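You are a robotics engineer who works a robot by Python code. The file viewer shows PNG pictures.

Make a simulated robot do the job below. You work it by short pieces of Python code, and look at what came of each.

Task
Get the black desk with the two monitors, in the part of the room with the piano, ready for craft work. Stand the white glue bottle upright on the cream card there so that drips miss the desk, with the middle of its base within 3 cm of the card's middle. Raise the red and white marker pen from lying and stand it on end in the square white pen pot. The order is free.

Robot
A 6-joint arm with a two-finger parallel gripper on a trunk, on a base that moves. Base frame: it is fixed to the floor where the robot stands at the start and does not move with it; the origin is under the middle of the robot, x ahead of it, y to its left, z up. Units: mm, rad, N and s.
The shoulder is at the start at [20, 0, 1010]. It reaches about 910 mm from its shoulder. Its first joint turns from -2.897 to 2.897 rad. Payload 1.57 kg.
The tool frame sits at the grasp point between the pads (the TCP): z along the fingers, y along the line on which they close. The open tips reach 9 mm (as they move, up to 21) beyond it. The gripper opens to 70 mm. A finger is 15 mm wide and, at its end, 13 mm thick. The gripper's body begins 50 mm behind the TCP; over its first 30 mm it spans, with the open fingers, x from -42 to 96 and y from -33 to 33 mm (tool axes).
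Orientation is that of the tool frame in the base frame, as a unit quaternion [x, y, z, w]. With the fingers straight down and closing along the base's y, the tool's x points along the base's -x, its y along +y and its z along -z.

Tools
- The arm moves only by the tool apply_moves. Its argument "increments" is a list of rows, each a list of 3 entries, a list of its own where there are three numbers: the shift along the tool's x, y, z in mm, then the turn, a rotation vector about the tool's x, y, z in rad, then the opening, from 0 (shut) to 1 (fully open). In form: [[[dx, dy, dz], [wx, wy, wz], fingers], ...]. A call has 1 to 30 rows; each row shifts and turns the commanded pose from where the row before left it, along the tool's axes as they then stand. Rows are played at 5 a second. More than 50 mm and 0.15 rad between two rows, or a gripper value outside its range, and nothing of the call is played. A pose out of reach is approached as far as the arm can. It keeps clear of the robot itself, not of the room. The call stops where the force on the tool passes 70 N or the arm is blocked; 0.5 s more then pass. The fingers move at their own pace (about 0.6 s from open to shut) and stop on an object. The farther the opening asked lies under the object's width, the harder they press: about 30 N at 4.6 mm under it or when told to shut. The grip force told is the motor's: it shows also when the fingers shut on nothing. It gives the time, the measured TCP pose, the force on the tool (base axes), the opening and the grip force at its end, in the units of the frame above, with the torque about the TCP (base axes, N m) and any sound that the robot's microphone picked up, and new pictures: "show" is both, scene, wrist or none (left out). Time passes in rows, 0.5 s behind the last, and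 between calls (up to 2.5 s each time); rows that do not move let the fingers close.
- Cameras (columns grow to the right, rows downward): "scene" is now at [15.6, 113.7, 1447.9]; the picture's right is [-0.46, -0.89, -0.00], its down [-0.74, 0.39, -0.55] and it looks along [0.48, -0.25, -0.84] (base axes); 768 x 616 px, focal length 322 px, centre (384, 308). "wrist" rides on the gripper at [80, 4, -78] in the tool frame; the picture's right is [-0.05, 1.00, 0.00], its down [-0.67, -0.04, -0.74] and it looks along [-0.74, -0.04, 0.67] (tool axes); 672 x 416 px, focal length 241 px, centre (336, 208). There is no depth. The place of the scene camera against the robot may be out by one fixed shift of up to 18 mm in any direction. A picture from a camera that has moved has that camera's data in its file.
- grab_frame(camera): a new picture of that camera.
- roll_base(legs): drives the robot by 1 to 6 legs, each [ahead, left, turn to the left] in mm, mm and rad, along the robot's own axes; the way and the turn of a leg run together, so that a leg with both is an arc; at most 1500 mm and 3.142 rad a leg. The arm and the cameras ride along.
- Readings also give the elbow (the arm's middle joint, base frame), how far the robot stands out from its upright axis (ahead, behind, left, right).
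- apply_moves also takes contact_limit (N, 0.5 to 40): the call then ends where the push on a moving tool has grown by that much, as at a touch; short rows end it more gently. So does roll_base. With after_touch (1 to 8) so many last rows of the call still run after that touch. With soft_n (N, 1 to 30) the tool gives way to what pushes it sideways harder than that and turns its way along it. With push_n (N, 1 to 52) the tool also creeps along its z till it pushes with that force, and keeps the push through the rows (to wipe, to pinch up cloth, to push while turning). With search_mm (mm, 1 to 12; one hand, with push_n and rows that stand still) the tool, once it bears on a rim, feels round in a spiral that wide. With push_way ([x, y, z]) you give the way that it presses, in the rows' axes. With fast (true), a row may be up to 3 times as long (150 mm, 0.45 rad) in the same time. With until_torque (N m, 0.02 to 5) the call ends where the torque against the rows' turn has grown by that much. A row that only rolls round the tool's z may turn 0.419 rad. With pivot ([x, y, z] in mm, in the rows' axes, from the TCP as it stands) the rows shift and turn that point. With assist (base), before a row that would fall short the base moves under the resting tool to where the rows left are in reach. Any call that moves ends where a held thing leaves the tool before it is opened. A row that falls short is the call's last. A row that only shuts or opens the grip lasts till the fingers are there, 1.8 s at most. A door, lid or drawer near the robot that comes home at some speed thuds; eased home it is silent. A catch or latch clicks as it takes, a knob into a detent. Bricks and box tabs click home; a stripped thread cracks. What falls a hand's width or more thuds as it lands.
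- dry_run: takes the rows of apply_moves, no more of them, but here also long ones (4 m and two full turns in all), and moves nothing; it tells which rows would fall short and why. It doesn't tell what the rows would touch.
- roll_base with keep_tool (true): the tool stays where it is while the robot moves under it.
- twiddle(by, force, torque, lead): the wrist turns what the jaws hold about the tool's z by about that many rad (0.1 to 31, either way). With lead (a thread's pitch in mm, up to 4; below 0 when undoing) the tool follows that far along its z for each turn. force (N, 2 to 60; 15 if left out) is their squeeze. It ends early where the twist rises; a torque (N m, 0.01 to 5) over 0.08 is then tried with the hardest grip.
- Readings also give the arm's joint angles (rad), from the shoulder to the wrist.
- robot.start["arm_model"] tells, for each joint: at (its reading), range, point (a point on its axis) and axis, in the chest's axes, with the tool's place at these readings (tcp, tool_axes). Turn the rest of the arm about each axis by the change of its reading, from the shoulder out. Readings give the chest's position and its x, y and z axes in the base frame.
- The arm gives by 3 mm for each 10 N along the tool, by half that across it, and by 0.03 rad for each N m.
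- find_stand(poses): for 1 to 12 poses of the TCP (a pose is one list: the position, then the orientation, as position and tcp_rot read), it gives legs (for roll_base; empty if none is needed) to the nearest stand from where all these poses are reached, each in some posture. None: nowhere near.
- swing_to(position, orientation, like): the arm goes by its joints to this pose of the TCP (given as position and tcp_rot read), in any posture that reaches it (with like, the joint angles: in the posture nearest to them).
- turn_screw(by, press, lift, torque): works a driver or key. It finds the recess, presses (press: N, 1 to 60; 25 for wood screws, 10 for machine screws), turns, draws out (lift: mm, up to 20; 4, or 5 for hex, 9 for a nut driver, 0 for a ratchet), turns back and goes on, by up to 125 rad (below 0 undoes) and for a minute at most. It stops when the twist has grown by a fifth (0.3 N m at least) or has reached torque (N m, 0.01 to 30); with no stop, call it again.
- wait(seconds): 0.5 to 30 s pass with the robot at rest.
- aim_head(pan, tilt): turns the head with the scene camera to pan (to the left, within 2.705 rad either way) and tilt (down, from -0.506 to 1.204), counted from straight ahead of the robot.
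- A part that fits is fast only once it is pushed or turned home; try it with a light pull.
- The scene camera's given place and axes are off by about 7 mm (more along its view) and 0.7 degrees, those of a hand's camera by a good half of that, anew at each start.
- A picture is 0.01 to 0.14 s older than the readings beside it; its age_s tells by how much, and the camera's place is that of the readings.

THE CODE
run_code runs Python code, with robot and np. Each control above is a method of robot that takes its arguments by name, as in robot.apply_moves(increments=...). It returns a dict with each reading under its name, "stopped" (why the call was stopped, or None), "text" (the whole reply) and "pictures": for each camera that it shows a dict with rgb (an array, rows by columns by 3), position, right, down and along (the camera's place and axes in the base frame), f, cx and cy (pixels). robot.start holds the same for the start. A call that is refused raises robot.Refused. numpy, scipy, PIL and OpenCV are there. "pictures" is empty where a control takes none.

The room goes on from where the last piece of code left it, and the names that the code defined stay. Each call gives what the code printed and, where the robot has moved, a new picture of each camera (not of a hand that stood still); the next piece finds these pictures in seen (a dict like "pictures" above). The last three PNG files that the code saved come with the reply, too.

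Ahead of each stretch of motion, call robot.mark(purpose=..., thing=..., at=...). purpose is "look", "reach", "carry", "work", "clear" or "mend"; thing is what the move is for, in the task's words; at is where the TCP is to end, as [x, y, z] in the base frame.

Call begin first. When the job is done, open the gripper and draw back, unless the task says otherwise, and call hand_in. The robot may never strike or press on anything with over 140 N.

Request:
begin()

```text
The code runs in /workdir/runs/start0.
time: 0.0
position: [200.5, -368.9, 1006.2]
tcp_rot: [-0.001, 1.0, 0.001, 0.0]
contact_force: [0.1, -0.5, 0.1]
moment: [0.02, 0.0, -0.01]
finger_gap: 69.5
grasp_force: 0.1
joint angles: [1.117, 0.147, 0.0, 2.004, 0.0, 0.993, -1.119]
elbow: [62.3, -80.8, 1364.4]
robot x, y, heading: [-2.5, -1.9, -0.0]
stands out: [327.0, 326.0, 285.0, 426.0]
chest position: [0.7, -0.8, 1008.4]
chest axes: [[1.0, 0.0, -0.0005], [0.0, 1.0, 0.0005], [0.0005, -0.0005, 1.0]]
head pan, tilt: [-0.483, 0.991]
at 0 s; pictures: scene, wrist
```

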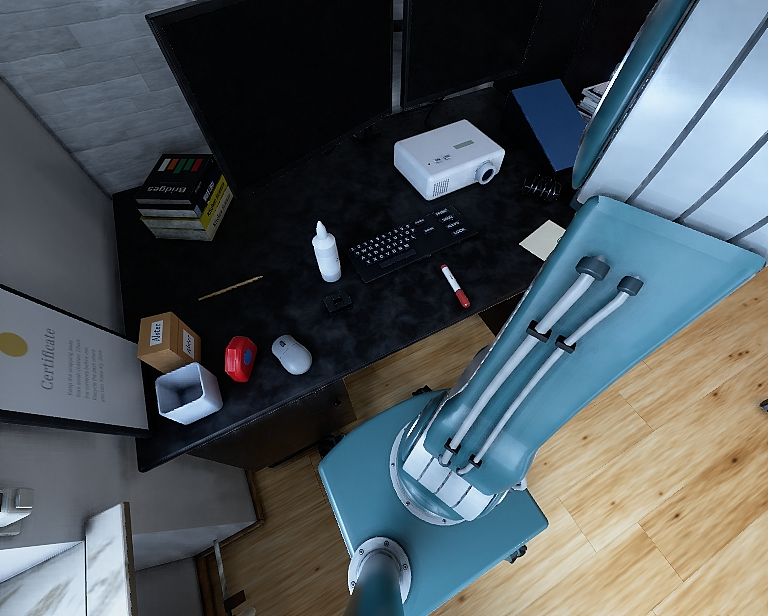

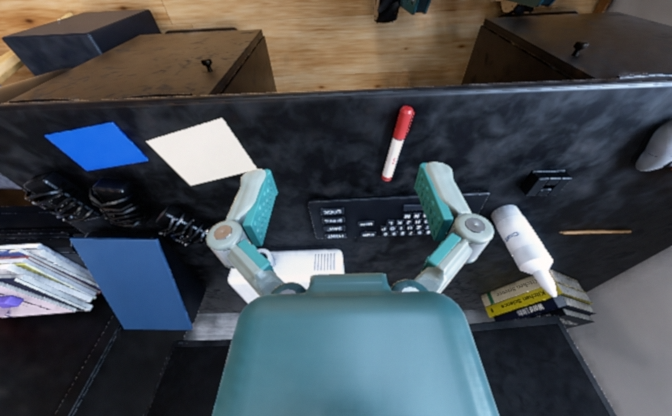

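```python
import json
from PIL import Image
print(robot.start.keys())
for k,v in robot.start.items():
    if k not in('pictures',): print(k, v)
for k,p in robot.start['pictures'].items():
    print(k,{a:b for a,b in p.items() if a!='rgb'})
S0=robot.start['pictures']['scene'];W0=robot.start['pictures']['wrist']
def crop(p,box,s,name,gamma=1.0):
    rgb=p['rgb'] if isinstance(p,dict) else p
    im=Image.fromarray((255*(rgb/255.)**gamma).astype(np.uint8)).crop(box)
    im=im.resize((im.width*s,im.height*s),Image.BICUBIC); im.save(name)
crop(S0,(120,180,400,460),4,'a.png',0.7)
crop(S0,(380,140,620,380),4,'b.png',0.7)
crop(W0,(0,0,672,416),2,'c.png',0.8)
```

```text
dict_keys(['stopped', 'text', 'time', 'position', 'tcp_rot', 'contact_force', 'moment', 'finger_gap', 'grasp_force', 'joint angles', 'elbow', 'robot x, y, heading', 'stands out', 'chest position', 'chest axes', 'head pan, tilt', 'pictures', 'arm_model'])
stopped None
text time: 0.0
position: [200.5, -368.9, 1006.2]
tcp_rot: [-0.001, 1.0, 0.001, 0.0]
contact_force: [0.1, -0.5, 0.1]
moment: [0.02, 0.0, -0.01]
finger_gap: 69.5
grasp_force: 0.1
joint angles: [1.117, 0.147, 0.0, 2.004, 0.0, 0.993, -1.119]
elbow: [62.3, -80.8, 1364.4]
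robot x, y, heading: [-2.5, -1.9, -0.0]
stands out: [327.0, 326.0, 285.0, 426.0]
chest position: [0.7, -0.8, 1008.4]
chest axes: [[1.0, 0.0, -0.0005], [0.0, 1.0, 0.0005], [0.0005, -0.0005, 1.0]]
head pan, tilt: [-0.483, 0.991]
time 0.0
position [200.5, -368.9, 1006.2]
tcp_rot [-0.001, 1.0, 0.001, 0.0]
contact_force [0.1, -0.5, 0.1]
moment [0.02, 0.0, -0.01]
finger_gap 69.5
grasp_force 0.1
joint angles [1.117, 0.147, 0.0, 2.004, 0.0, 0.993, -1.119]
elbow [62.3, -80.8, 1364.4]
robot x, y, heading [-2.5, -1.9, -0.0]
stands out [327.0, 326.0, 285.0, 426.0]
chest position [0.7, -0.8, 1008.4]
chest axes [[1.0, 0.0, -0.0005], [0.0, 1.0, 0.0005], [0.0005, -0.0005, 1.0]]
head pan, tilt [-0.483, 0.991]
arm_model {'at': [1.11649, 0.14591, 0.0, 2.00294, 0.00087, 0.99362, -1.11876], 'range': [[-2.86234, 2.86234], [-1.46608, 2.05949], [0.0, 0.0], [0.03491, 2.56563], [-2.86234, 2.86234], [-2.00713, 2.00713], [-3.00197, 3.00197]], 'point': [[19.6, 0.4, -166.4], [19.5, 0.5, 1.1], [26.4, -13.6, 108.6], [58.9, -80.4, 354.0], [110.2, -185.3, 323.3], [199.7, -368.5, 190.5], [199.7, -368.4, 120.5]], 'axis': [[0.0005, -0.0005, -1.0], [0.8986, 0.4388, 0.0002], [0.0, 0.0, 0.0], [0.8986, 0.4388, 0.0002], [0.3678, -0.7529, -0.5458], [0.8988, 0.4384, 0.0009], [0.0007, 0.0005, -1.0]], 'slides': [False, False, False, False, False, False, False], 'tcp': [199.8, -368.4, -0.6], 'tool_axes': [[-1.0, -0.0019, -0.0007], [-0.0019, 1.0, 0.0005], [0.0007, 0.0005, -1.0]]}
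scene {'position': array([  15.6,  113.7, 1447.9]), 'right': array([-4.644e-01, -8.856e-01, -2.000e-04]), 'down': array([-0.7411,  0.3888, -0.5473]), 'along': array([ 0.4848, -0.254 , -0.8369]), 'f': 322.1, 'cx': 384.0, 'cy': 308.0, 'age_s': 0.034}
wrist {'position': array([ 120.3, -366.1, 1084.5]), 'right': array([0.0525, 0.9986, 0.0013]), 'down': array([ 0.6667, -0.0361,  0.7445]), 'along': array([ 0.7436, -0.0382, -0.6676]), 'f': 241.1, 'cx': 336.0, 'cy': 208.0, 'age_s': 0.035}
at 0 s; pictures: a.png, b.png, c.png
```

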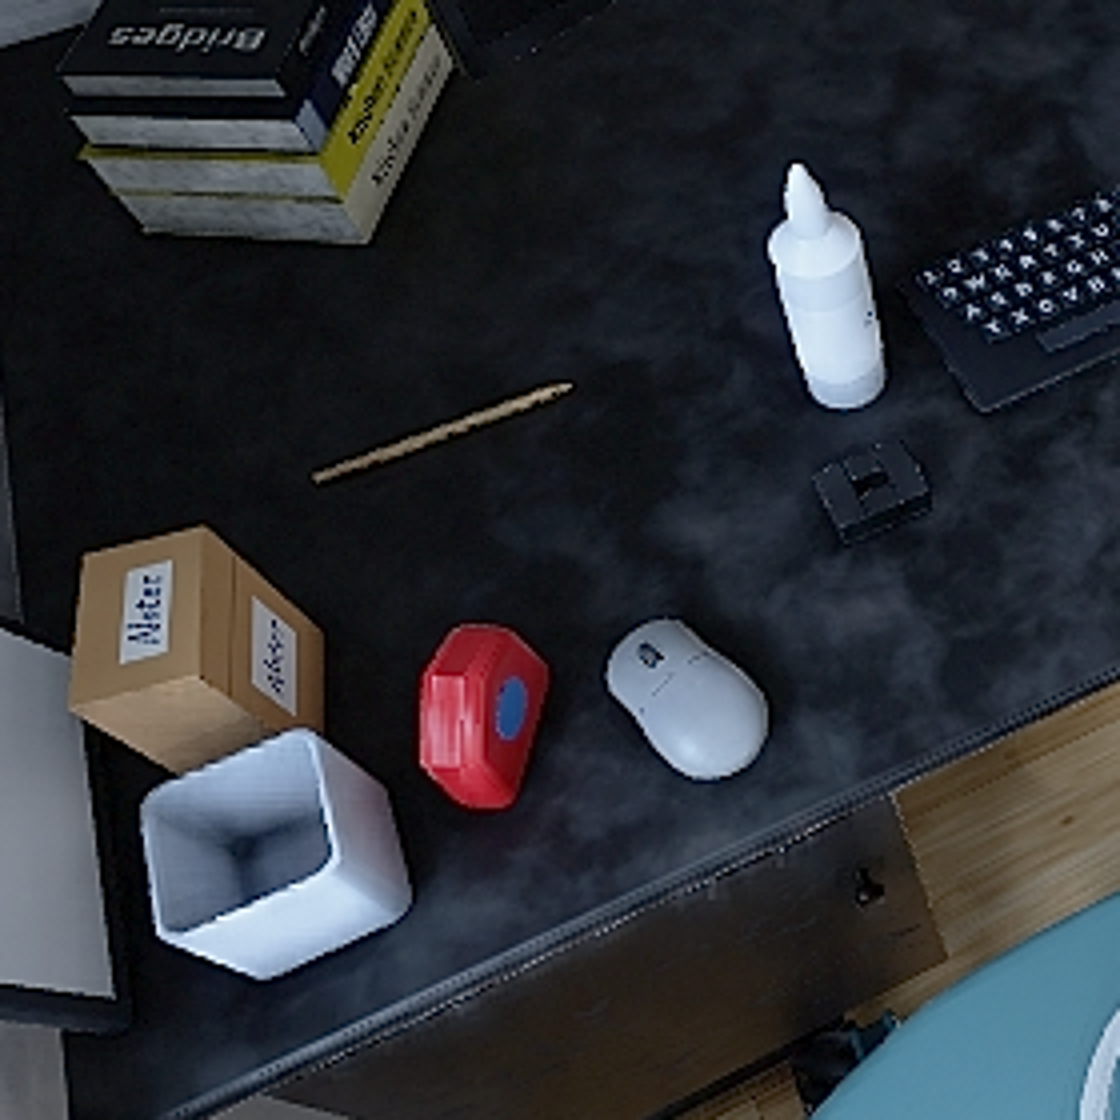

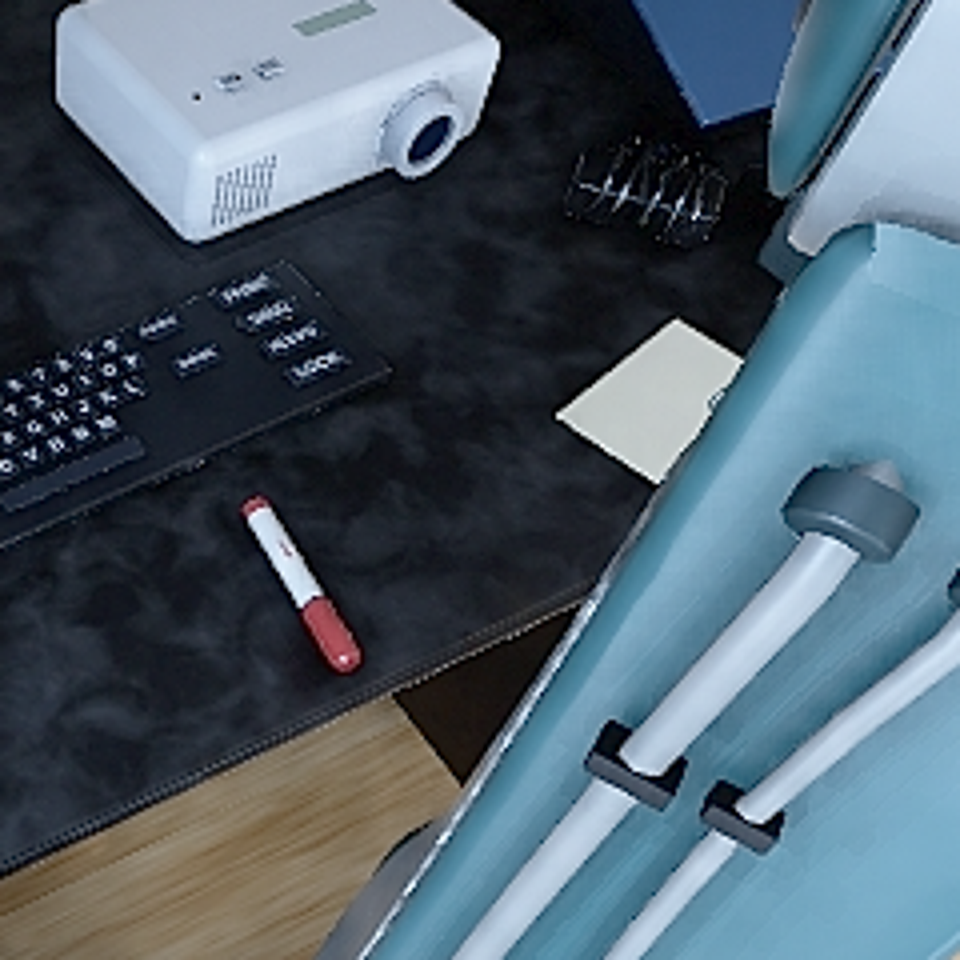

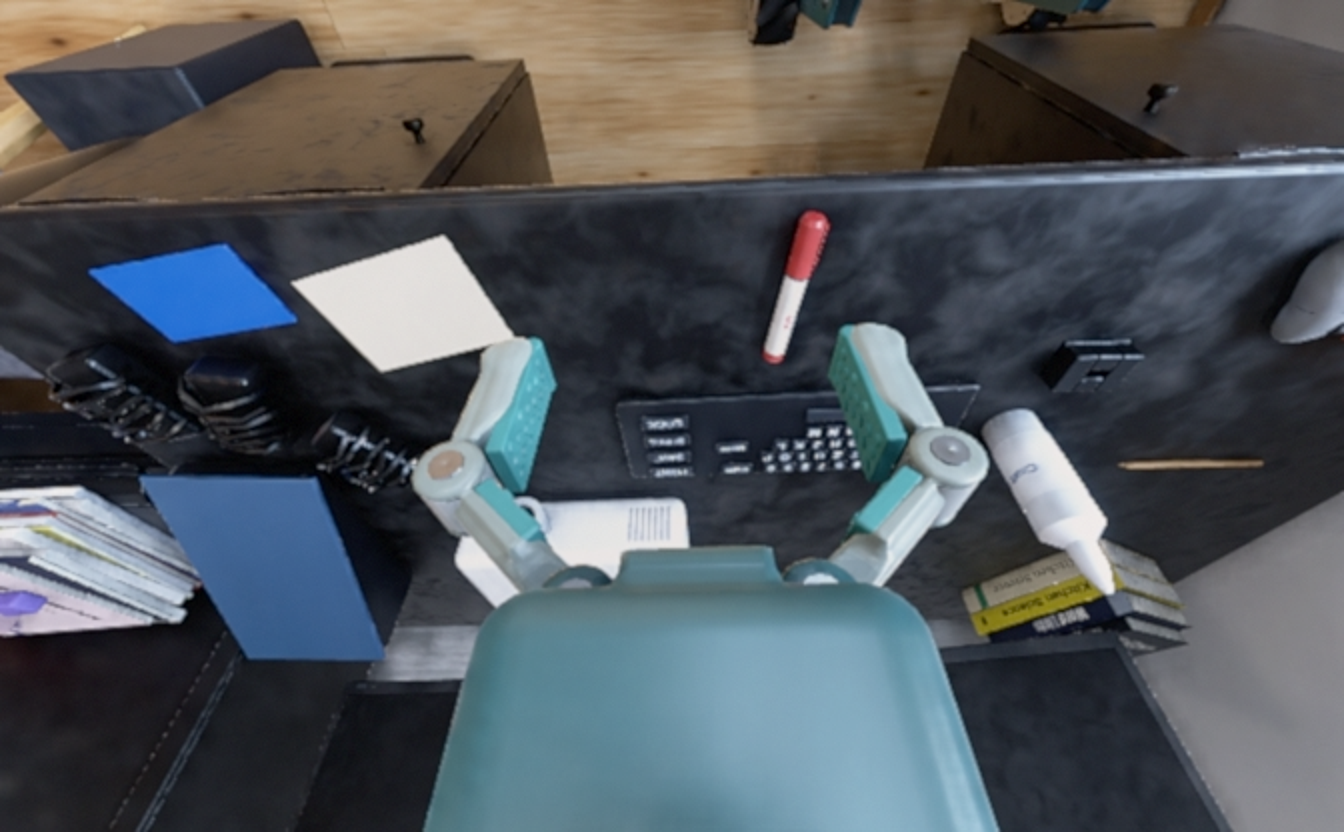

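```python
def ray(p,u,v):
    d=np.array(p['along'])+np.array(p['right'])*(u-p['cx'])/p['f']+np.array(p['down'])*(v-p['cy'])/p['f']
    return np.array(p['position'],float),d/np.linalg.norm(d)
def tri(*obs):
    A=np.zeros((3,3));b=np.zeros(3);R=[]
    for p,u,v in obs:
        o,d=ray(p,u,v);M=np.eye(3)-np.outer(d,d);A+=M;b+=M@o;R.append((o,M))
    x=np.linalg.solve(A,b)
    return x.round(1),[round(float(np.linalg.norm(M@(x-o))),1) for o,M in R]
def onz(p,u,v,z):
    o,d=ray(p,u,v);return (o+d*(z-o[2])/d[2]).round(1)
def proj(p,X):
    d=np.array(X,float)-p['position'];z=d@p['along']
    return np.array([p['cx']+p['f']*(d@p['right'])/z,p['cy']+p['f']*(d@p['down'])/z])
pairs={'mk cap':((466.5,305.5),(407,109)),'mk tail':((443.3,265.5),(386.5,179)),
'cardL':((519,243.75),(257.5,168.5)),'cardT':((549.25,219.5),(191.5,186)),
'glue tip':((120+797/4,180+165/4),(1108/2,591/2)),
'pencil a':((120+315/4,180+480/4),(1263/2,463/2)),'pencil b':((120+573/4,180+385/4),(1118/2,466/2)),
'kb corner':((380+392/4,140+373/4),(617/2,402/2)),'kb c2':((120+983/4,180+411/4),(979/2,385/2)),
'bluebox':((380+703/4,140+126/4),(319/2,477/2))}
for k,(a,b) in pairs.items(): print(k,tri((S0,*a),(W0,*b)))
```

```text
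mk cap (array([ 299.4, -276.5,  766.7]), [18.5, 18.5])
mk tail (array([ 435.8, -293.1,  762.5]), [21.9, 21.9])
cardL (array([ 399.5, -523.9,  765.2]), [24.3, 24.3])
cardT (array([ 444.3, -677.5,  753.5]), [25.9, 25.9])
glue tip (array([571. , -11. , 930.7]), [19.9, 19.9])
pencil a (array([646.4, 323.6, 747.6]), [18.4, 18.4])
pencil b (array([646.3, 153.6, 746.4]), [19.0, 19.0])
kb corner (array([ 493.3, -448.8,  758.9]), [24.5, 24.5])
kb c2 (array([487.9, -82.9, 754.5]), [20.6, 20.6])
bluebox (array([ 638. , -884.1,  735.6]), [29.0, 29.0])
at 0 s; pictures: none, as the robot has not moved
```

```python
from PIL import ImageDraw
def avg(cam,n=6):
    L=[robot.grab_frame(camera=cam)['pictures'][cam] for _ in range(n)]
    p=dict(L[-1]);p['rgb']=np.mean([l['rgb'].astype(float) for l in L],0);return p
S0=avg('scene');W0=avg('wrist')
print({a:b for a,b in S0.items() if a!='rgb'});print({a:b for a,b in W0.items() if a!='rgb'})
def zoom(p,box,s,gamma=0.7,step=10,pts=None):
    rgb=p['rgb']
    im=Image.fromarray((255*(np.clip(rgb,0,255)/255.)**gamma).astype(np.uint8)).crop(box)
    im=im.resize((im.width*s,im.height*s),Image.BICUBIC)
    d=ImageDraw.Draw(im)
    # coordinates: continuous, pixel i spans i..i+1
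    for u in range((box[0]//step+1)*step,box[2],step):
        x=(u-box[0])*s; d.line([(x,0),(x,7)],fill=(255,255,0)); d.text((x+2,6),str(u),fill=(255,255,0))
        for v in range((box[1]//step+1)*step,box[3],step):
            y=(v-box[1])*s; d.point([(x,y),(x+1,y),(x-1,y),(x,y+1),(x,y-1)],fill=(0,255,0))
    for v in range((box[1]//step+1)*step,box[3],step):
        y=(v-box[1])*s; d.line([(0,y),(7,y)],fill=(255,255,0)); d.text((8,y-5),str(v),fill=(255,255,0))
    if pts is not None:
        for q in pts:
            x=(q[0]-box[0])*s;y=(q[1]-box[1])*s; d.ellipse([x-2,y-2,x+2,y+2],fill=(255,0,255))
    return im
zoom(S0,(420,190,580,320),8).save('a.png')
zoom(W0,(130,90,450,250),4).save('b.png')
zoom(W0,(440,100,672,340),5).save('c.png')
```

```text
{'position': array([  15.6,  113.7, 1447.9]), 'right': array([-4.644e-01, -8.856e-01, -2.000e-04]), 'down': array([-0.7411,  0.3888, -0.5473]), 'along': array([ 0.4848, -0.254 , -0.8369]), 'f': 322.1, 'cx': 384.0, 'cy': 308.0, 'age_s': 0.034}
{'position': array([ 120.3, -366.1, 1084.5]), 'right': array([0.0525, 0.9986, 0.0013]), 'down': array([ 0.6667, -0.0361,  0.7445]), 'along': array([ 0.7436, -0.0382, -0.6676]), 'f': 241.1, 'cx': 336.0, 'cy': 208.0, 'age_s': 0.035}
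at 0 s; pictures: a.png, b.png, c.png
```

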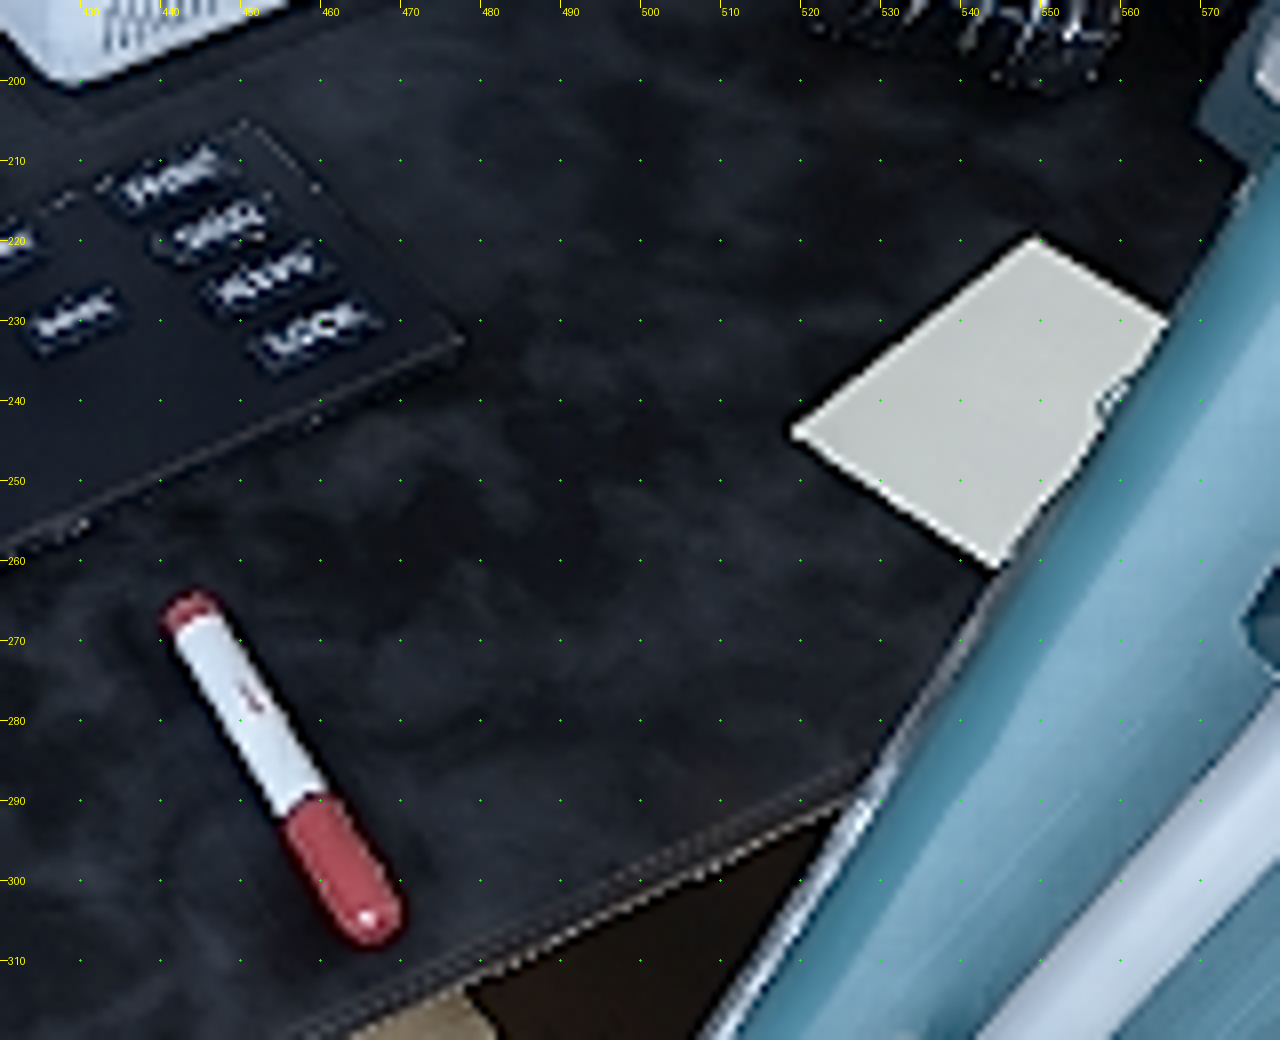

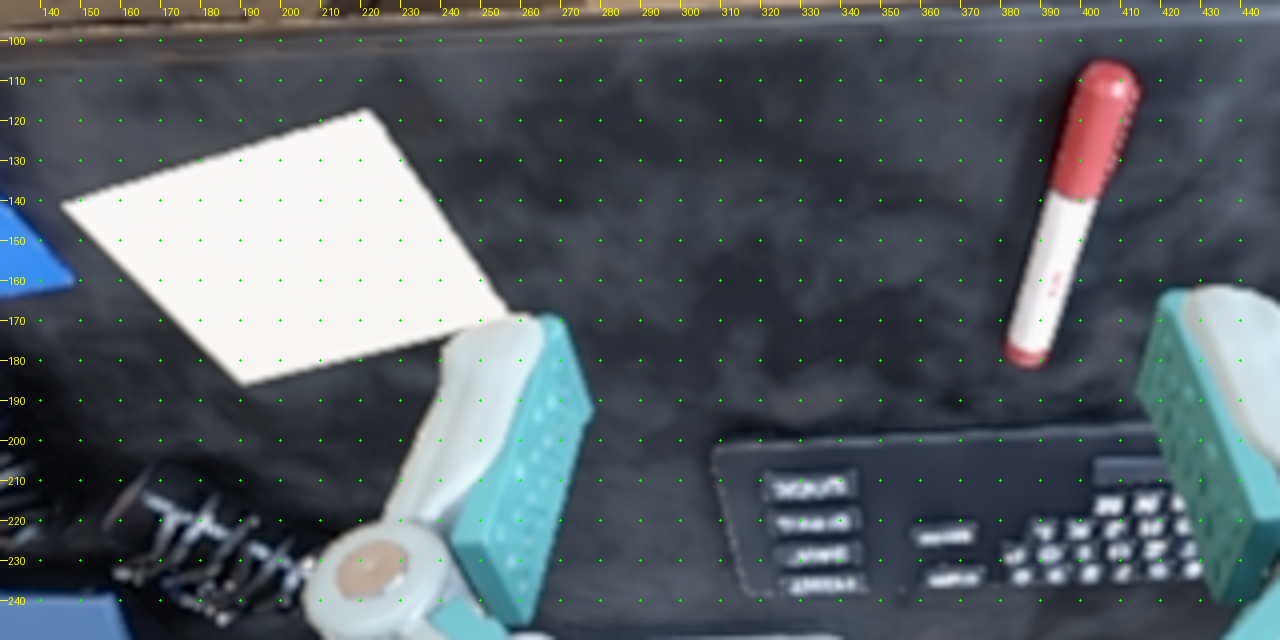

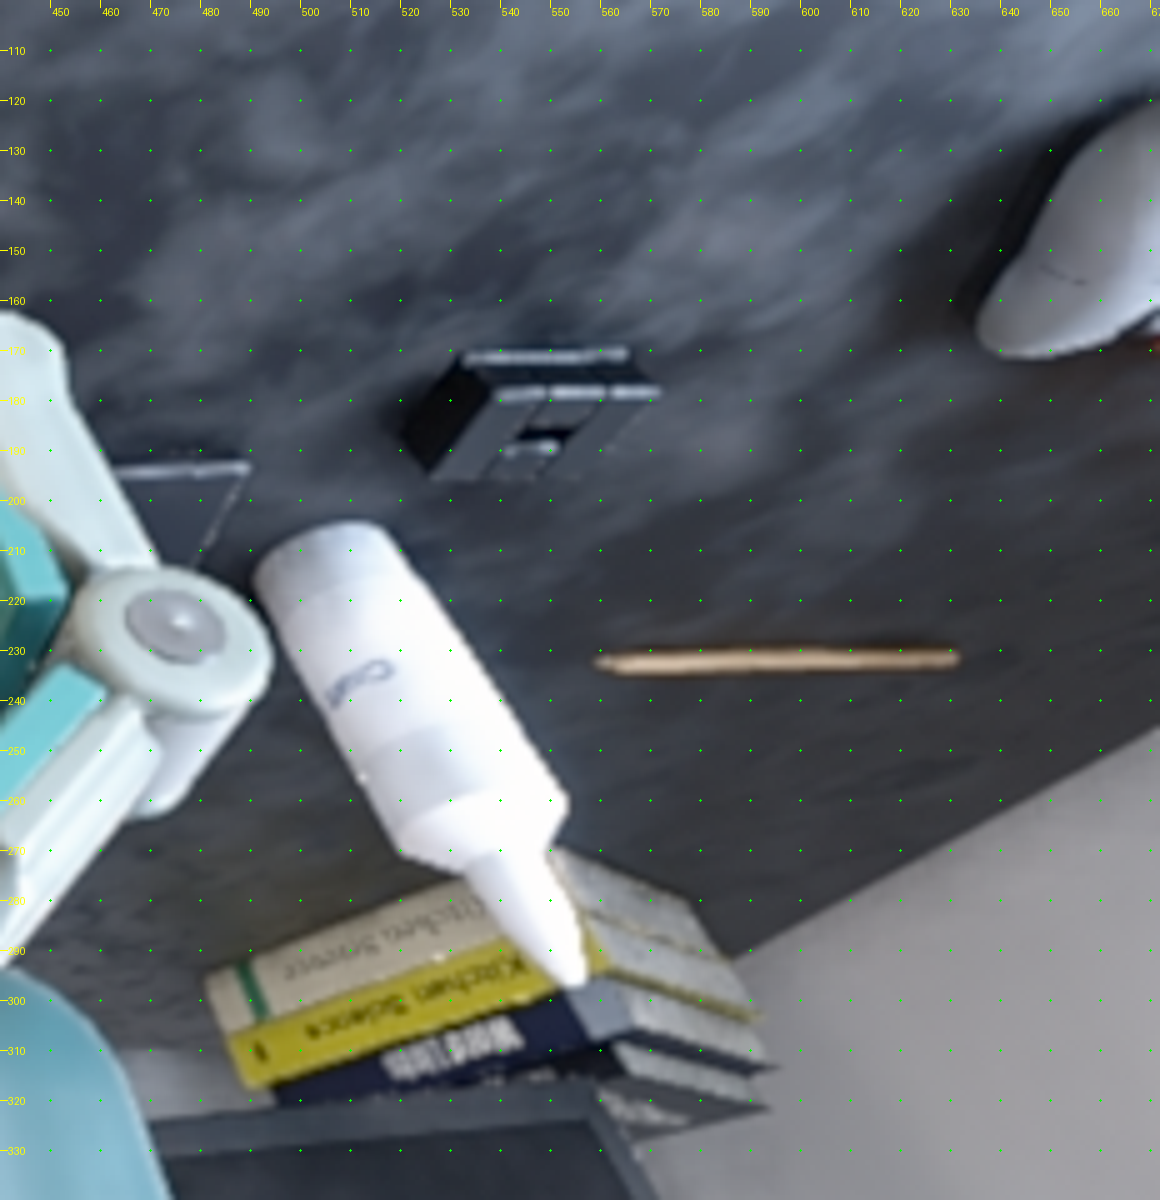

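```python
from scipy.spatial.transform import Rotation as Rot
from scipy.optimize import least_squares
def cam_R(p): 
    M=np.array([p['right'],p['down'],p['along']]).T
    return Rot.from_matrix(M).as_matrix()
# nominal wrist cam in the tool frame
R0=Rot.from_quat(robot.start['tcp_rot']).as_matrix();P0=np.array(robot.start['position'])
Rwc=R0.T@cam_R(W0);twc=R0.T@(W0['position']-P0);print(Rwc,twc)
W0['kind']='w';S0['kind']='s'
def corr(p,x):
    q=dict(p);R=cam_R(p)
    t,r=(x[0:3],x[3:6]) if p['kind']=='s' else (x[6:9],x[9:12])
    q['position']=np.array(p['position'])+R@t
    R2=R@Rot.from_rotvec(r).as_matrix()
    q['right'],q['down'],q['along']=R2.T
    return q
Wt=dict(W0);Wt['position']=twc;Wt['right'],Wt['down'],Wt['along']=Rwc.T
fing=[((7.5,-34.75,9),(270,169)),((-7.5,-34.75,9),(278,192)),((7.5,34.75,9),(420.5,163.5)),((-7.5,34.75,9),(414,188))]
for X,uv in fing: print(proj(Wt,X),uv)
# name: (height over desk or None, sigma, obs)
PT={'cardL':(0.5,0.5,[(S0,518.2,243.8),(W0,258,169.3)]),
'cardT':(0.5,0.5,[(S0,549.2,219.2),(W0,190.7,186.5)]),
'cardN':(0.5,0.5,[(W0,222.5,116.7)]),'cardR':(0.5,0.5,[(W0,144.8,140.8)]),
'mkcap':(10,2,[(S0,465.5,303.5),(W0,406.8,112.8)]),
'mkmid':(10,2,[(S0,458.3,291.3),(W0,398.8,138.2)]),
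'mktail':(9,2,[(S0,443.8,267),(W0,386.7,177.8)]),
'gluetip':(None,0,[(S0,319.3,221.8),(W0,554.3,295.5)]),
'pena':(4,2,[(S0,198.5,300),(W0,632,231.5)]),'penb':(4,2,[(S0,263.3,276.3),(W0,559,232.5)]),
'kb1':(10,5,[(S0,478,232.5),(W0,308,202)]),'kb2':(10,5,[(S0,365.7,282.7),(W0,490,193)]),
'lock':(12,5,[(S0,459.5,231.3),(W0,332.5,211.7)]),
'front':(12,5,[(S0,441.5,212.2),(W0,336,236)]),
'book':(2,3,[(S0,212,241),(W0,552,269.5)]),
}
def BA(PT,verbose=True,fs=1.5):
    names=list(PT);X0=[]
    for n in names:
        h,s,ob=PT[n]
        X0.append(tri(*ob)[0] if len(ob)>1 and h is None else onz(*ob[-1],750+(h or 0)))
    def f(x):
        r=list(x[0:3]/np.array([11,11,13]))+list(x[3:6]/0.009)+list(x[6:9]/np.array([3,3,4]))+list(x[9:12]/0.005)
        wt=corr(Wt,x)
        for X,uv in fing: r+=list((proj(wt,np.array(X)+[0,0,x[13]])-uv)/fs)
        r.append(x[13]/1.0)
        cache={}
        for i,n in enumerate(names):
            X=x[14+3*i:17+3*i];h,s,ob=PT[n]
            if h is not None:r.append((X[2]-x[12]-h)/s)
            for p,u,v in ob:
                if id(p) not in cache:cache[id(p)]=corr(p,x)
                r+=list((proj(cache[id(p)],X)-[u,v])/0.6)
        return np.array(r)
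    x0=np.r_[np.zeros(12),750,0,np.ravel(X0)]
    s=least_squares(f,x0,x_scale='jac',loss='soft_l1',f_scale=2);x=s.x
    sd=np.sqrt(np.diag(np.linalg.inv(s.jac.T@s.jac)))
    out={n:x[14+3*i:17+3*i] for i,n in enumerate(names)}
    if verbose:
        print('cost',s.cost,'scene',x[:3].round(1),np.degrees(x[3:6]).round(2),'wrist',x[6:9].round(1),np.degrees(x[9:12]).round(2),'desk',x[12].round(1),sd[12].round(1),x[13].round(1))
        for i,n in enumerate(names): print(n,out[n].round(1),sd[14+3*i:17+3*i].round(1),[(proj(corr(p,x),out[n])-[u,v]).round(1).tolist() for p,u,v in PT[n][2]])
        print([ (proj(corr(Wt,x),np.array(X)+[0,0,x[13]])-uv).round(1) for X,uv in fing])
    return x,out
xc,Q=BA(PT)
zoom(S0,(125,295,325,475),6).save('a.png')
zoom(S0,(290,205,380,320),9,gamma=1.2).save('b.png')
```

```text
[[-5.45156575e-02 -6.66565527e-01 -7.43450362e-01]
 [ 9.98512698e-01 -3.59008518e-02 -4.10307233e-02]
 [ 6.59164417e-04 -7.44581444e-01  6.67531302e-01]] [ 80.19408301   3.11698817 -78.29408301]
[264.45498815 175.85311567] (270, 169)
[272.41368984 198.00234391] (278, 192)
[413.32724672 169.6087075 ] (420.5, 163.5)
[407.88254075 192.844928  ] (414, 188)
cost 8.514859048476282 scene [-0.4 16.4  4.7] [-1.47 -0.37  0.18] wrist [-2.4  2.7  0.8] [-0.03 -0.19 -0.17] desk 720.9 8.1 0.1
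cardL [ 410.4 -535.3  721.4] [6.6 4.3 8.1] [[0.3, 0.1], [0.1, 0.2]]
cardT [ 447.2 -687.6  721.5] [7.7 7.6 8.1] [[-0.1, -0.1], [-0.0, -0.1]]
cardN [ 301.9 -560.6  721.4] [4.3 4.7 8.1] [[-0.0, -0.0]]
cardR [ 338.1 -713.1  721.4] [5.3 8.3 8.1] [[-0.0, -0.0]]
mkcap [ 306.3 -270.7  730.5] [4.3 2.4 8. ] [[0.3, 0.4], [0.1, 0.3]]
mkmid [ 349.2 -276.9  730.7] [5.2 2.4 8.1] [[-0.0, -0.4], [0.1, -0.2]]
mktail [ 436.1 -288.   730.1] [7.  2.4 8.1] [[-0.1, -0.2], [0.0, -0.2]]
gluetip [566.7  -3.3 914.3] [9.4 7.8 4.4] [[-0.0, 0.0], [-0.0, 0.0]]
pena [648.6 342.6 725.3] [11.9 15.3  8.2] [[-0.1, -0.1], [-0.0, -0.1]]
penb [646.9 167.3 723.7] [11.6 11.5  8.2] [[0.2, -0.3], [0.2, -0.0]]
kb1 [ 497.3 -450.2  730.2] [8.8 3.  8.5] [[0.0, 0.2], [-0.0, 0.2]]
kb2 [488.2 -71.5 730.6] [8.  6.4 7.9] [[0.0, 0.0], [0.0, 0.0]]
lock [ 523.5 -399.1  736.7] [9.2 2.4 8.3] [[-0.2, 0.1], [-0.1, -0.1]]
front [ 617.5 -396.6  736.2] [11.3  2.8  8.3] [[-0.2, 0.3], [-0.2, 0.1]]
book [845.8 266.3 724.7] [16.3 14.   8.4] [[-0.1, 0.2], [-0.2, -0.0]]
[array([0.2, 0.5]), array([-0.3,  0.3]), array([-0.2, -0.1]), array([ 0.1, -0.6])]
at 0 s; pictures: a.png, b.png
```

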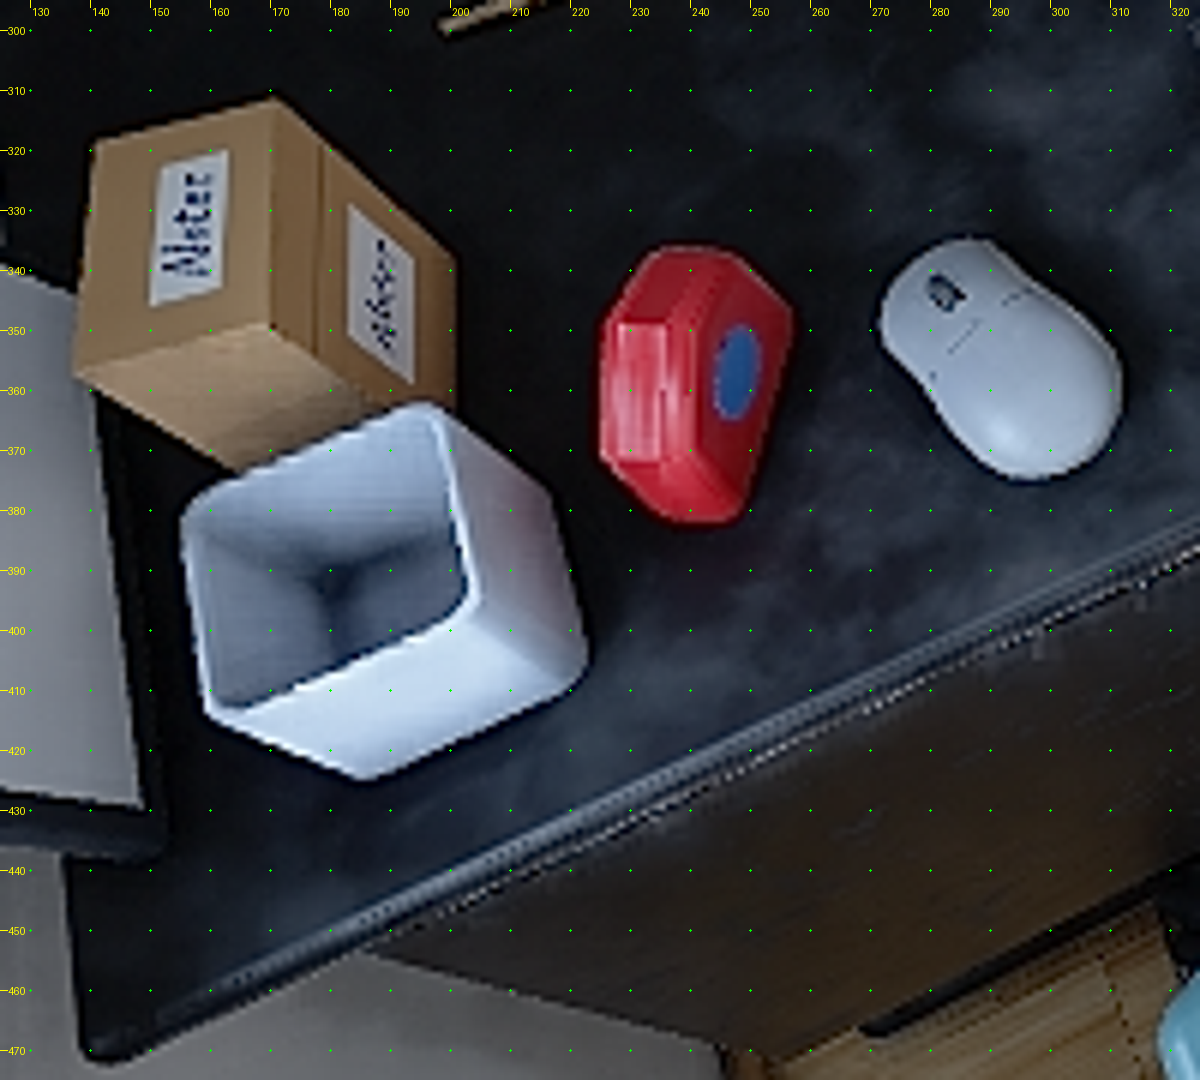

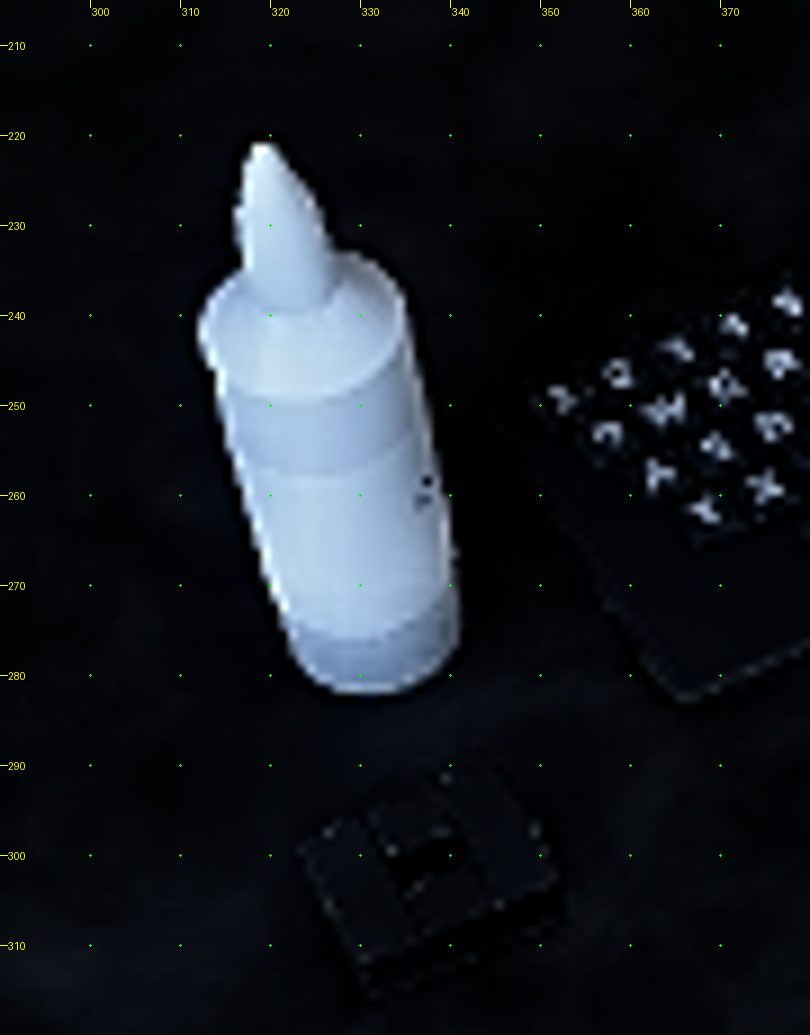

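```python
zd=xc[12];Sc=corr(S0,xc);Wc=corr(W0,xc)
for n,uv in {'base NR':(224,408),'base NL':(185,426.5),'base FR':(217,375)}.items(): print(n,onz(Sc,*uv,zd))
for h in (70,80,90,100):
    print(h,[onz(Sc,*uv,zd+h)[:2].tolist() for uv in [(205.5,397),(159,415),(198,360),(153.5,379)]])
print('desk edge',[onz(Sc,*uv,zd) for uv in [(140,468),(200,441),(320,383),(470,311),(520,289)]])
print('edge w',[onz(Wc,*uv,zd) for uv in [(140,104),(300,99),(440,95)]])
print('desk left',[onz(Sc,*uv,zd) for uv in [(136,440),(139,468),(112,195)]])
print('frame base',onz(Sc,153,437,zd))
print('box',onz(Sc,201,338,zd),[onz(Sc,*uv,zd+110) for uv in [(171,311),(170,349),(137,357),(141,318)]])
print('tape',onz(Sc,257,347,zd),onz(Sc,248,380,zd),[onz(Sc,230,360,zd+h) for h in(50,60,70)])
print('mouse',onz(Sc,292,355,zd+15))
print('glue base',onz(Sc,331.3,274,zd),onz(Wc,506,214,zd))
print('small',[onz(Sc,*uv,zd+18) for uv in [(323,299),(331,312),(352,303),(344,290)]])
zoom(S0,(0,250,260,616),3,step=20).save('a.png')
```

```text
base NR [335.  349.3 720.9]
base NL [334.6 432.2 720.9]
base FR [418.6 346.2 720.9]
70 [[342.2, 354.8], [348.6, 443.0], [431.2, 352.7], [431.2, 443.2]]
80 [[337.0, 351.1], [343.3, 438.0], [424.6, 349.1], [424.6, 438.2]]
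90 [[331.7, 347.4], [337.9, 433.0], [418.0, 345.5], [418.0, 433.1]]
100 [[326.5, 343.8], [332.6, 427.9], [411.4, 341.9], [411.4, 428.1]]
desk edge [array([294.1, 526.3, 720.9]), array([290. , 409.4, 720.9]), array([289.4, 141.6, 720.9]), array([ 287.3, -273. ,  720.9]), array([ 281.3, -432.5,  720.9])]
edge w [array([ 275.5, -679.3,  720.9]), array([ 280.6, -432.6,  720.9]), array([ 285.5, -223.5,  720.9])]
desk left [array([354.4, 528. , 720.9]), array([295. , 528.1, 720.9]), array([1221.9,  520. ,  720.9])]
frame base [344.1 495.6 720.9]
box [533.8 360.2 720.9] [array([551.4, 368.7, 830.9]), array([456.6, 384.7, 830.9]), array([469.5, 446.9, 830.9]), array([563.5, 429.6, 830.9])]
tape [445.  244.  720.9] [373.2 285.6 720.9] [array([411.3, 297.1, 770.9]), array([405.2, 294.4, 780.9]), array([399.1, 291.7, 790.9])]
mouse [377.2 174.3 735.9]
glue base [567.   -2.4 720.9] [570.    2.4 720.9]
small [array([487.5,  51.2, 738.9]), array([441.5,  48.1, 738.9]), array([441.2, -10. , 738.9]), array([488.1,  -8.4, 738.9])]
at 0 s; pictures: a.png
```

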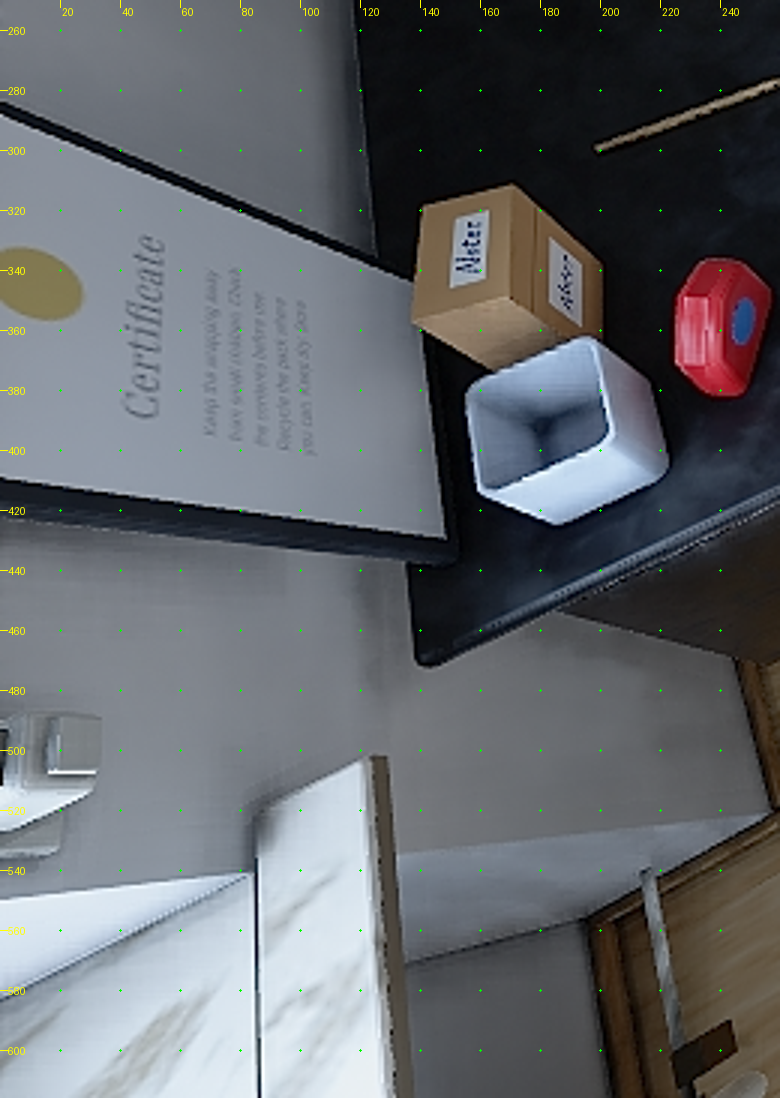

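```python
from scipy.spatial.transform import Slerp
from scipy.interpolate import CubicSpline, PchipInterpolator
AM=robot.start['arm_model'];CH=np.array(robot.start['chest position']);CA=np.array(robot.start['chest axes']).T
def fk(q):
    R=np.eye(3);t=np.zeros(3);pts=[]
    for i in range(7):
        a=np.array(AM['axis'][i],float);p=np.array(AM['point'][i],float)
        pts.append(CH+CA@(R@p+t))
        if np.linalg.norm(a)<.5:continue
        Ri=Rot.from_rotvec(a/np.linalg.norm(a)*(q[i]-AM['at'][i])).as_matrix()
        t=t+R@(p-Ri@p);R=R@Ri
    return CH+CA@(R@np.array(AM['tcp'])+t),CA@R@np.array(AM['tool_axes']).T,pts
def ik(P,R,q0):
    idx=[0,1,3,4,5,6]
    def f(x):
        q=np.zeros(7);q[idx]=x;p,r,_=fk(q);return np.r_[p-P,200*Rot.from_matrix(r.T@R).as_rotvec()]
    s=least_squares(f,np.array(q0)[idx]);q=np.zeros(7);q[idx]=s.x;return q,s.cost
def ori(yaw,tilt):
    # tilt>0: fingers point down and along heading yaw
    return (Rot.from_euler('z',yaw,degrees=True)*Rot.from_euler('y',-tilt,degrees=True)*Rot.from_quat([0,1,0,0])).as_matrix()
last=robot.start
def pose(): return np.array(last['position'],float),Rot.from_quat(last['tcp_rot']).as_matrix()
def torows(poses,start=None):
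    p,R=start if start is not None else pose();rows=[]
    for P,Rn,g in poses:
        rows.append([(R.T@(P-p)).tolist(),Rot.from_matrix(R.T@Rn).as_rotvec().tolist(),float(g)]);p,R=P,Rn
    return rows
def path(way,g0,v=38,w=0.11,start=None,nmin=3):
    # way: list of (P,R,g); smooth eased path through them
    p,R=start if start is not None else pose()
    Ps=np.array([p]+[np.array(a[0],float) for a in way]);Rs=Rot.from_matrix([R]+[a[1] for a in way]);gs=[g0]+[a[2] for a in way]
    seg=[max(np.linalg.norm(Ps[i+1]-Ps[i])/v,(Rs[i].inv()*Rs[i+1]).magnitude()/w,1e-3) for i in range(len(way))]
    T=np.r_[0,np.cumsum(seg)];sp=PchipInterpolator(T,Ps);sl=Slerp(T,Rs)
    n=max(nmin,int(np.ceil(T[-1]))+2)
    vel=np.ones(n)
    if n>=6: vel[0]=.35;vel[1]=.75;vel[-1]=.3;vel[-2]=.7
    elif n>=3: vel[0]=.6;vel[-1]=.5
    s=np.clip(np.cumsum(vel)/vel.sum()*T[-1],0,T[-1])
    return [(sp(t),sl(t).as_matrix(),np.interp(t,T,gs)) for t in s]
def check(poses,q0=None,every=1):
    q=np.array(last['joint angles'] if q0 is None else q0)
    for i,(P,R,g) in enumerate(poses):
        q,c=ik(P,R,q);pts=fk(q)[2]
        if i%every==0 or i==len(poses)-1: print(i,np.round(P),q.round(2),round(c,2),'elb',pts[3].round(),'wr',pts[5].round())
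    return q
def stats(rows): print(len(rows),max(np.linalg.norm(r[0]) for r in rows),max(np.linalg.norm(r[1]) for r in rows))
def go(rows,**k):
    global last
    last=robot.apply_moves(increments=rows,**k);print(last['text']);return last
print(ori(0,0).round(2),ori(0,45).round(2))
q=check([(np.array([445,-289,805.]),ori(-7.6,-45),.6),(np.array([421,-286,742.]),ori(-7.6,-45),.6),(np.array([421,-260,900.]),ori(-5,-30),.6),(np.array([400,50,980.]),ori(20,10),.6),
 (np.array([395,408,960.]),ori(45,40),.6),(np.array([405,418,845.]),ori(45,38),.6),(np.array([350,360,920.]),ori(45,38),.6),(np.array([450,0,900.]),ori(0,55),.6),(np.array([568,0,831.]),ori(0,55),.6),(np.array([500,-330,900.]),ori(-30,55),.6),(np.array([374,-624,831.]),ori(-55,55),.6)])
```

```text
[[-1.  0.  0.]
 [ 0.  1.  0.]
 [ 0.  0. -1.]] [[-0.71  0.    0.71]
 [ 0.    1.    0.  ]
 [-0.71  0.   -0.71]]
0 [ 445. -289.  805.] [ 0.5   1.09  0.    1.18 -0.26  1.62 -0.28] 0.0 elb [ 318. -164. 1142.] wr [ 579. -307.  940.]
1 [ 421. -286.  742.] [ 0.52  1.16  0.    1.25 -0.27  1.48 -0.25] 0.0 elb [ 322. -172. 1118.] wr [ 555. -304.  877.]
2 [ 421. -260.  900.] [ 0.5   0.7   0.    1.55 -0.2   1.38 -0.32] 0.0 elb [ 251. -125. 1262.] wr [ 516. -268. 1065.]
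3 [400.  50. 980.] [-0.11  0.04  0.    2.23  0.06  0.7  -0.28] 0.0 elb [  73.    6. 1370.] wr [ 369.   39. 1168.]
4 [395. 408. 960.] [-0.84  0.34  0.    2.04 -0.48  0.08  0.53] 0.0 elb [ 125.  116. 1338.] wr [ 308.  321. 1106.]
5 [405. 418. 845.] [-0.84  0.61  0.    2.01 -2.9   0.14  2.95] 0.0 elb [ 179.  176. 1286.] wr [322. 335. 996.]
6 [350. 360. 920.] [-0.84  0.29  0.    2.26 -2.66  0.08  2.71] 0.0 elb [ 113.  104. 1346.] wr [ 267.  277. 1071.]
7 [450.   0. 900.] [-0.    0.3   0.    2.58 -3.14  0.69  3.14] 0.0 elb [ 162.   -0. 1345.] wr [ 293.    0. 1010.]
8 [568.   0. 831.] [-0.    0.66  0.    2.19 -3.14  0.67  3.14] 0.0 elb [ 272.   -0. 1272.] wr [411.   0. 941.]
9 [ 500. -330.  900.] [ 0.63  0.53  0.    2.09 -3.34  0.45  3.26] 0.0 elb [ 195. -128. 1302.] wr [ 364. -252. 1010.]
10 [ 374. -624.  831.] [ 1.08  0.92  0.    1.56 -3.47  0.31  3.39] 0.0 elb [ 166. -275. 1199.] wr [ 284. -496.  941.]
at 0 s; pictures: none, as the robot has not moved
```

```python
Rm=ori(-7.6,-45)
ps=path([(np.array([385,-303,900.]),ori(-6,-32),.68),(np.array([440,-289,805.]),Rm,.55)],1.0)
rows=torows(ps);stats(rows)
d=robot.dry_run(increments=rows);print(d['text'])
robot.mark(purpose='reach',thing='red and white marker pen',at=[421,-286,742])
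go(rows)
W1=avg('wrist',4);W1['kind']='w';S1=avg('scene',4);S1['kind']='s';L1=last
zoom(W1,(0,0,672,416),2,step=20).save('a.png')
```

```text
11 39.22554774515559 0.09345366602320687
every row is in reach
time: 3.3
position: [440.1, -289.7, 805.6]
tcp_rot: [0.061, 0.921, 0.022, -0.384]
contact_force: [0.4, 1.2, -0.3]
moment: [0.01, 0.01, -0.01]
finger_gap: 38.9
grasp_force: 0.0
joint angles: [0.506, 1.075, 0.0, 1.208, -0.264, 1.607, -0.278]
elbow: [316.5, -164.0, 1149.3]
joints allow a turn about the tool's z of: [3.142, -2.618]
robot x, y, heading: [-2.5, -1.9, -0.0]
stands out: [639.0, 324.0, 285.0, 360.0]
chest position: [1.5, -0.6, 1009.2]
chest axes: [[1.0, 0.0, -0.0016], [0.0, 1.0, 0.0006], [0.0016, -0.0006, 1.0]]
head pan, tilt: [-0.483, 0.991]
at 3 s; pictures: scene, wrist, a.png
```

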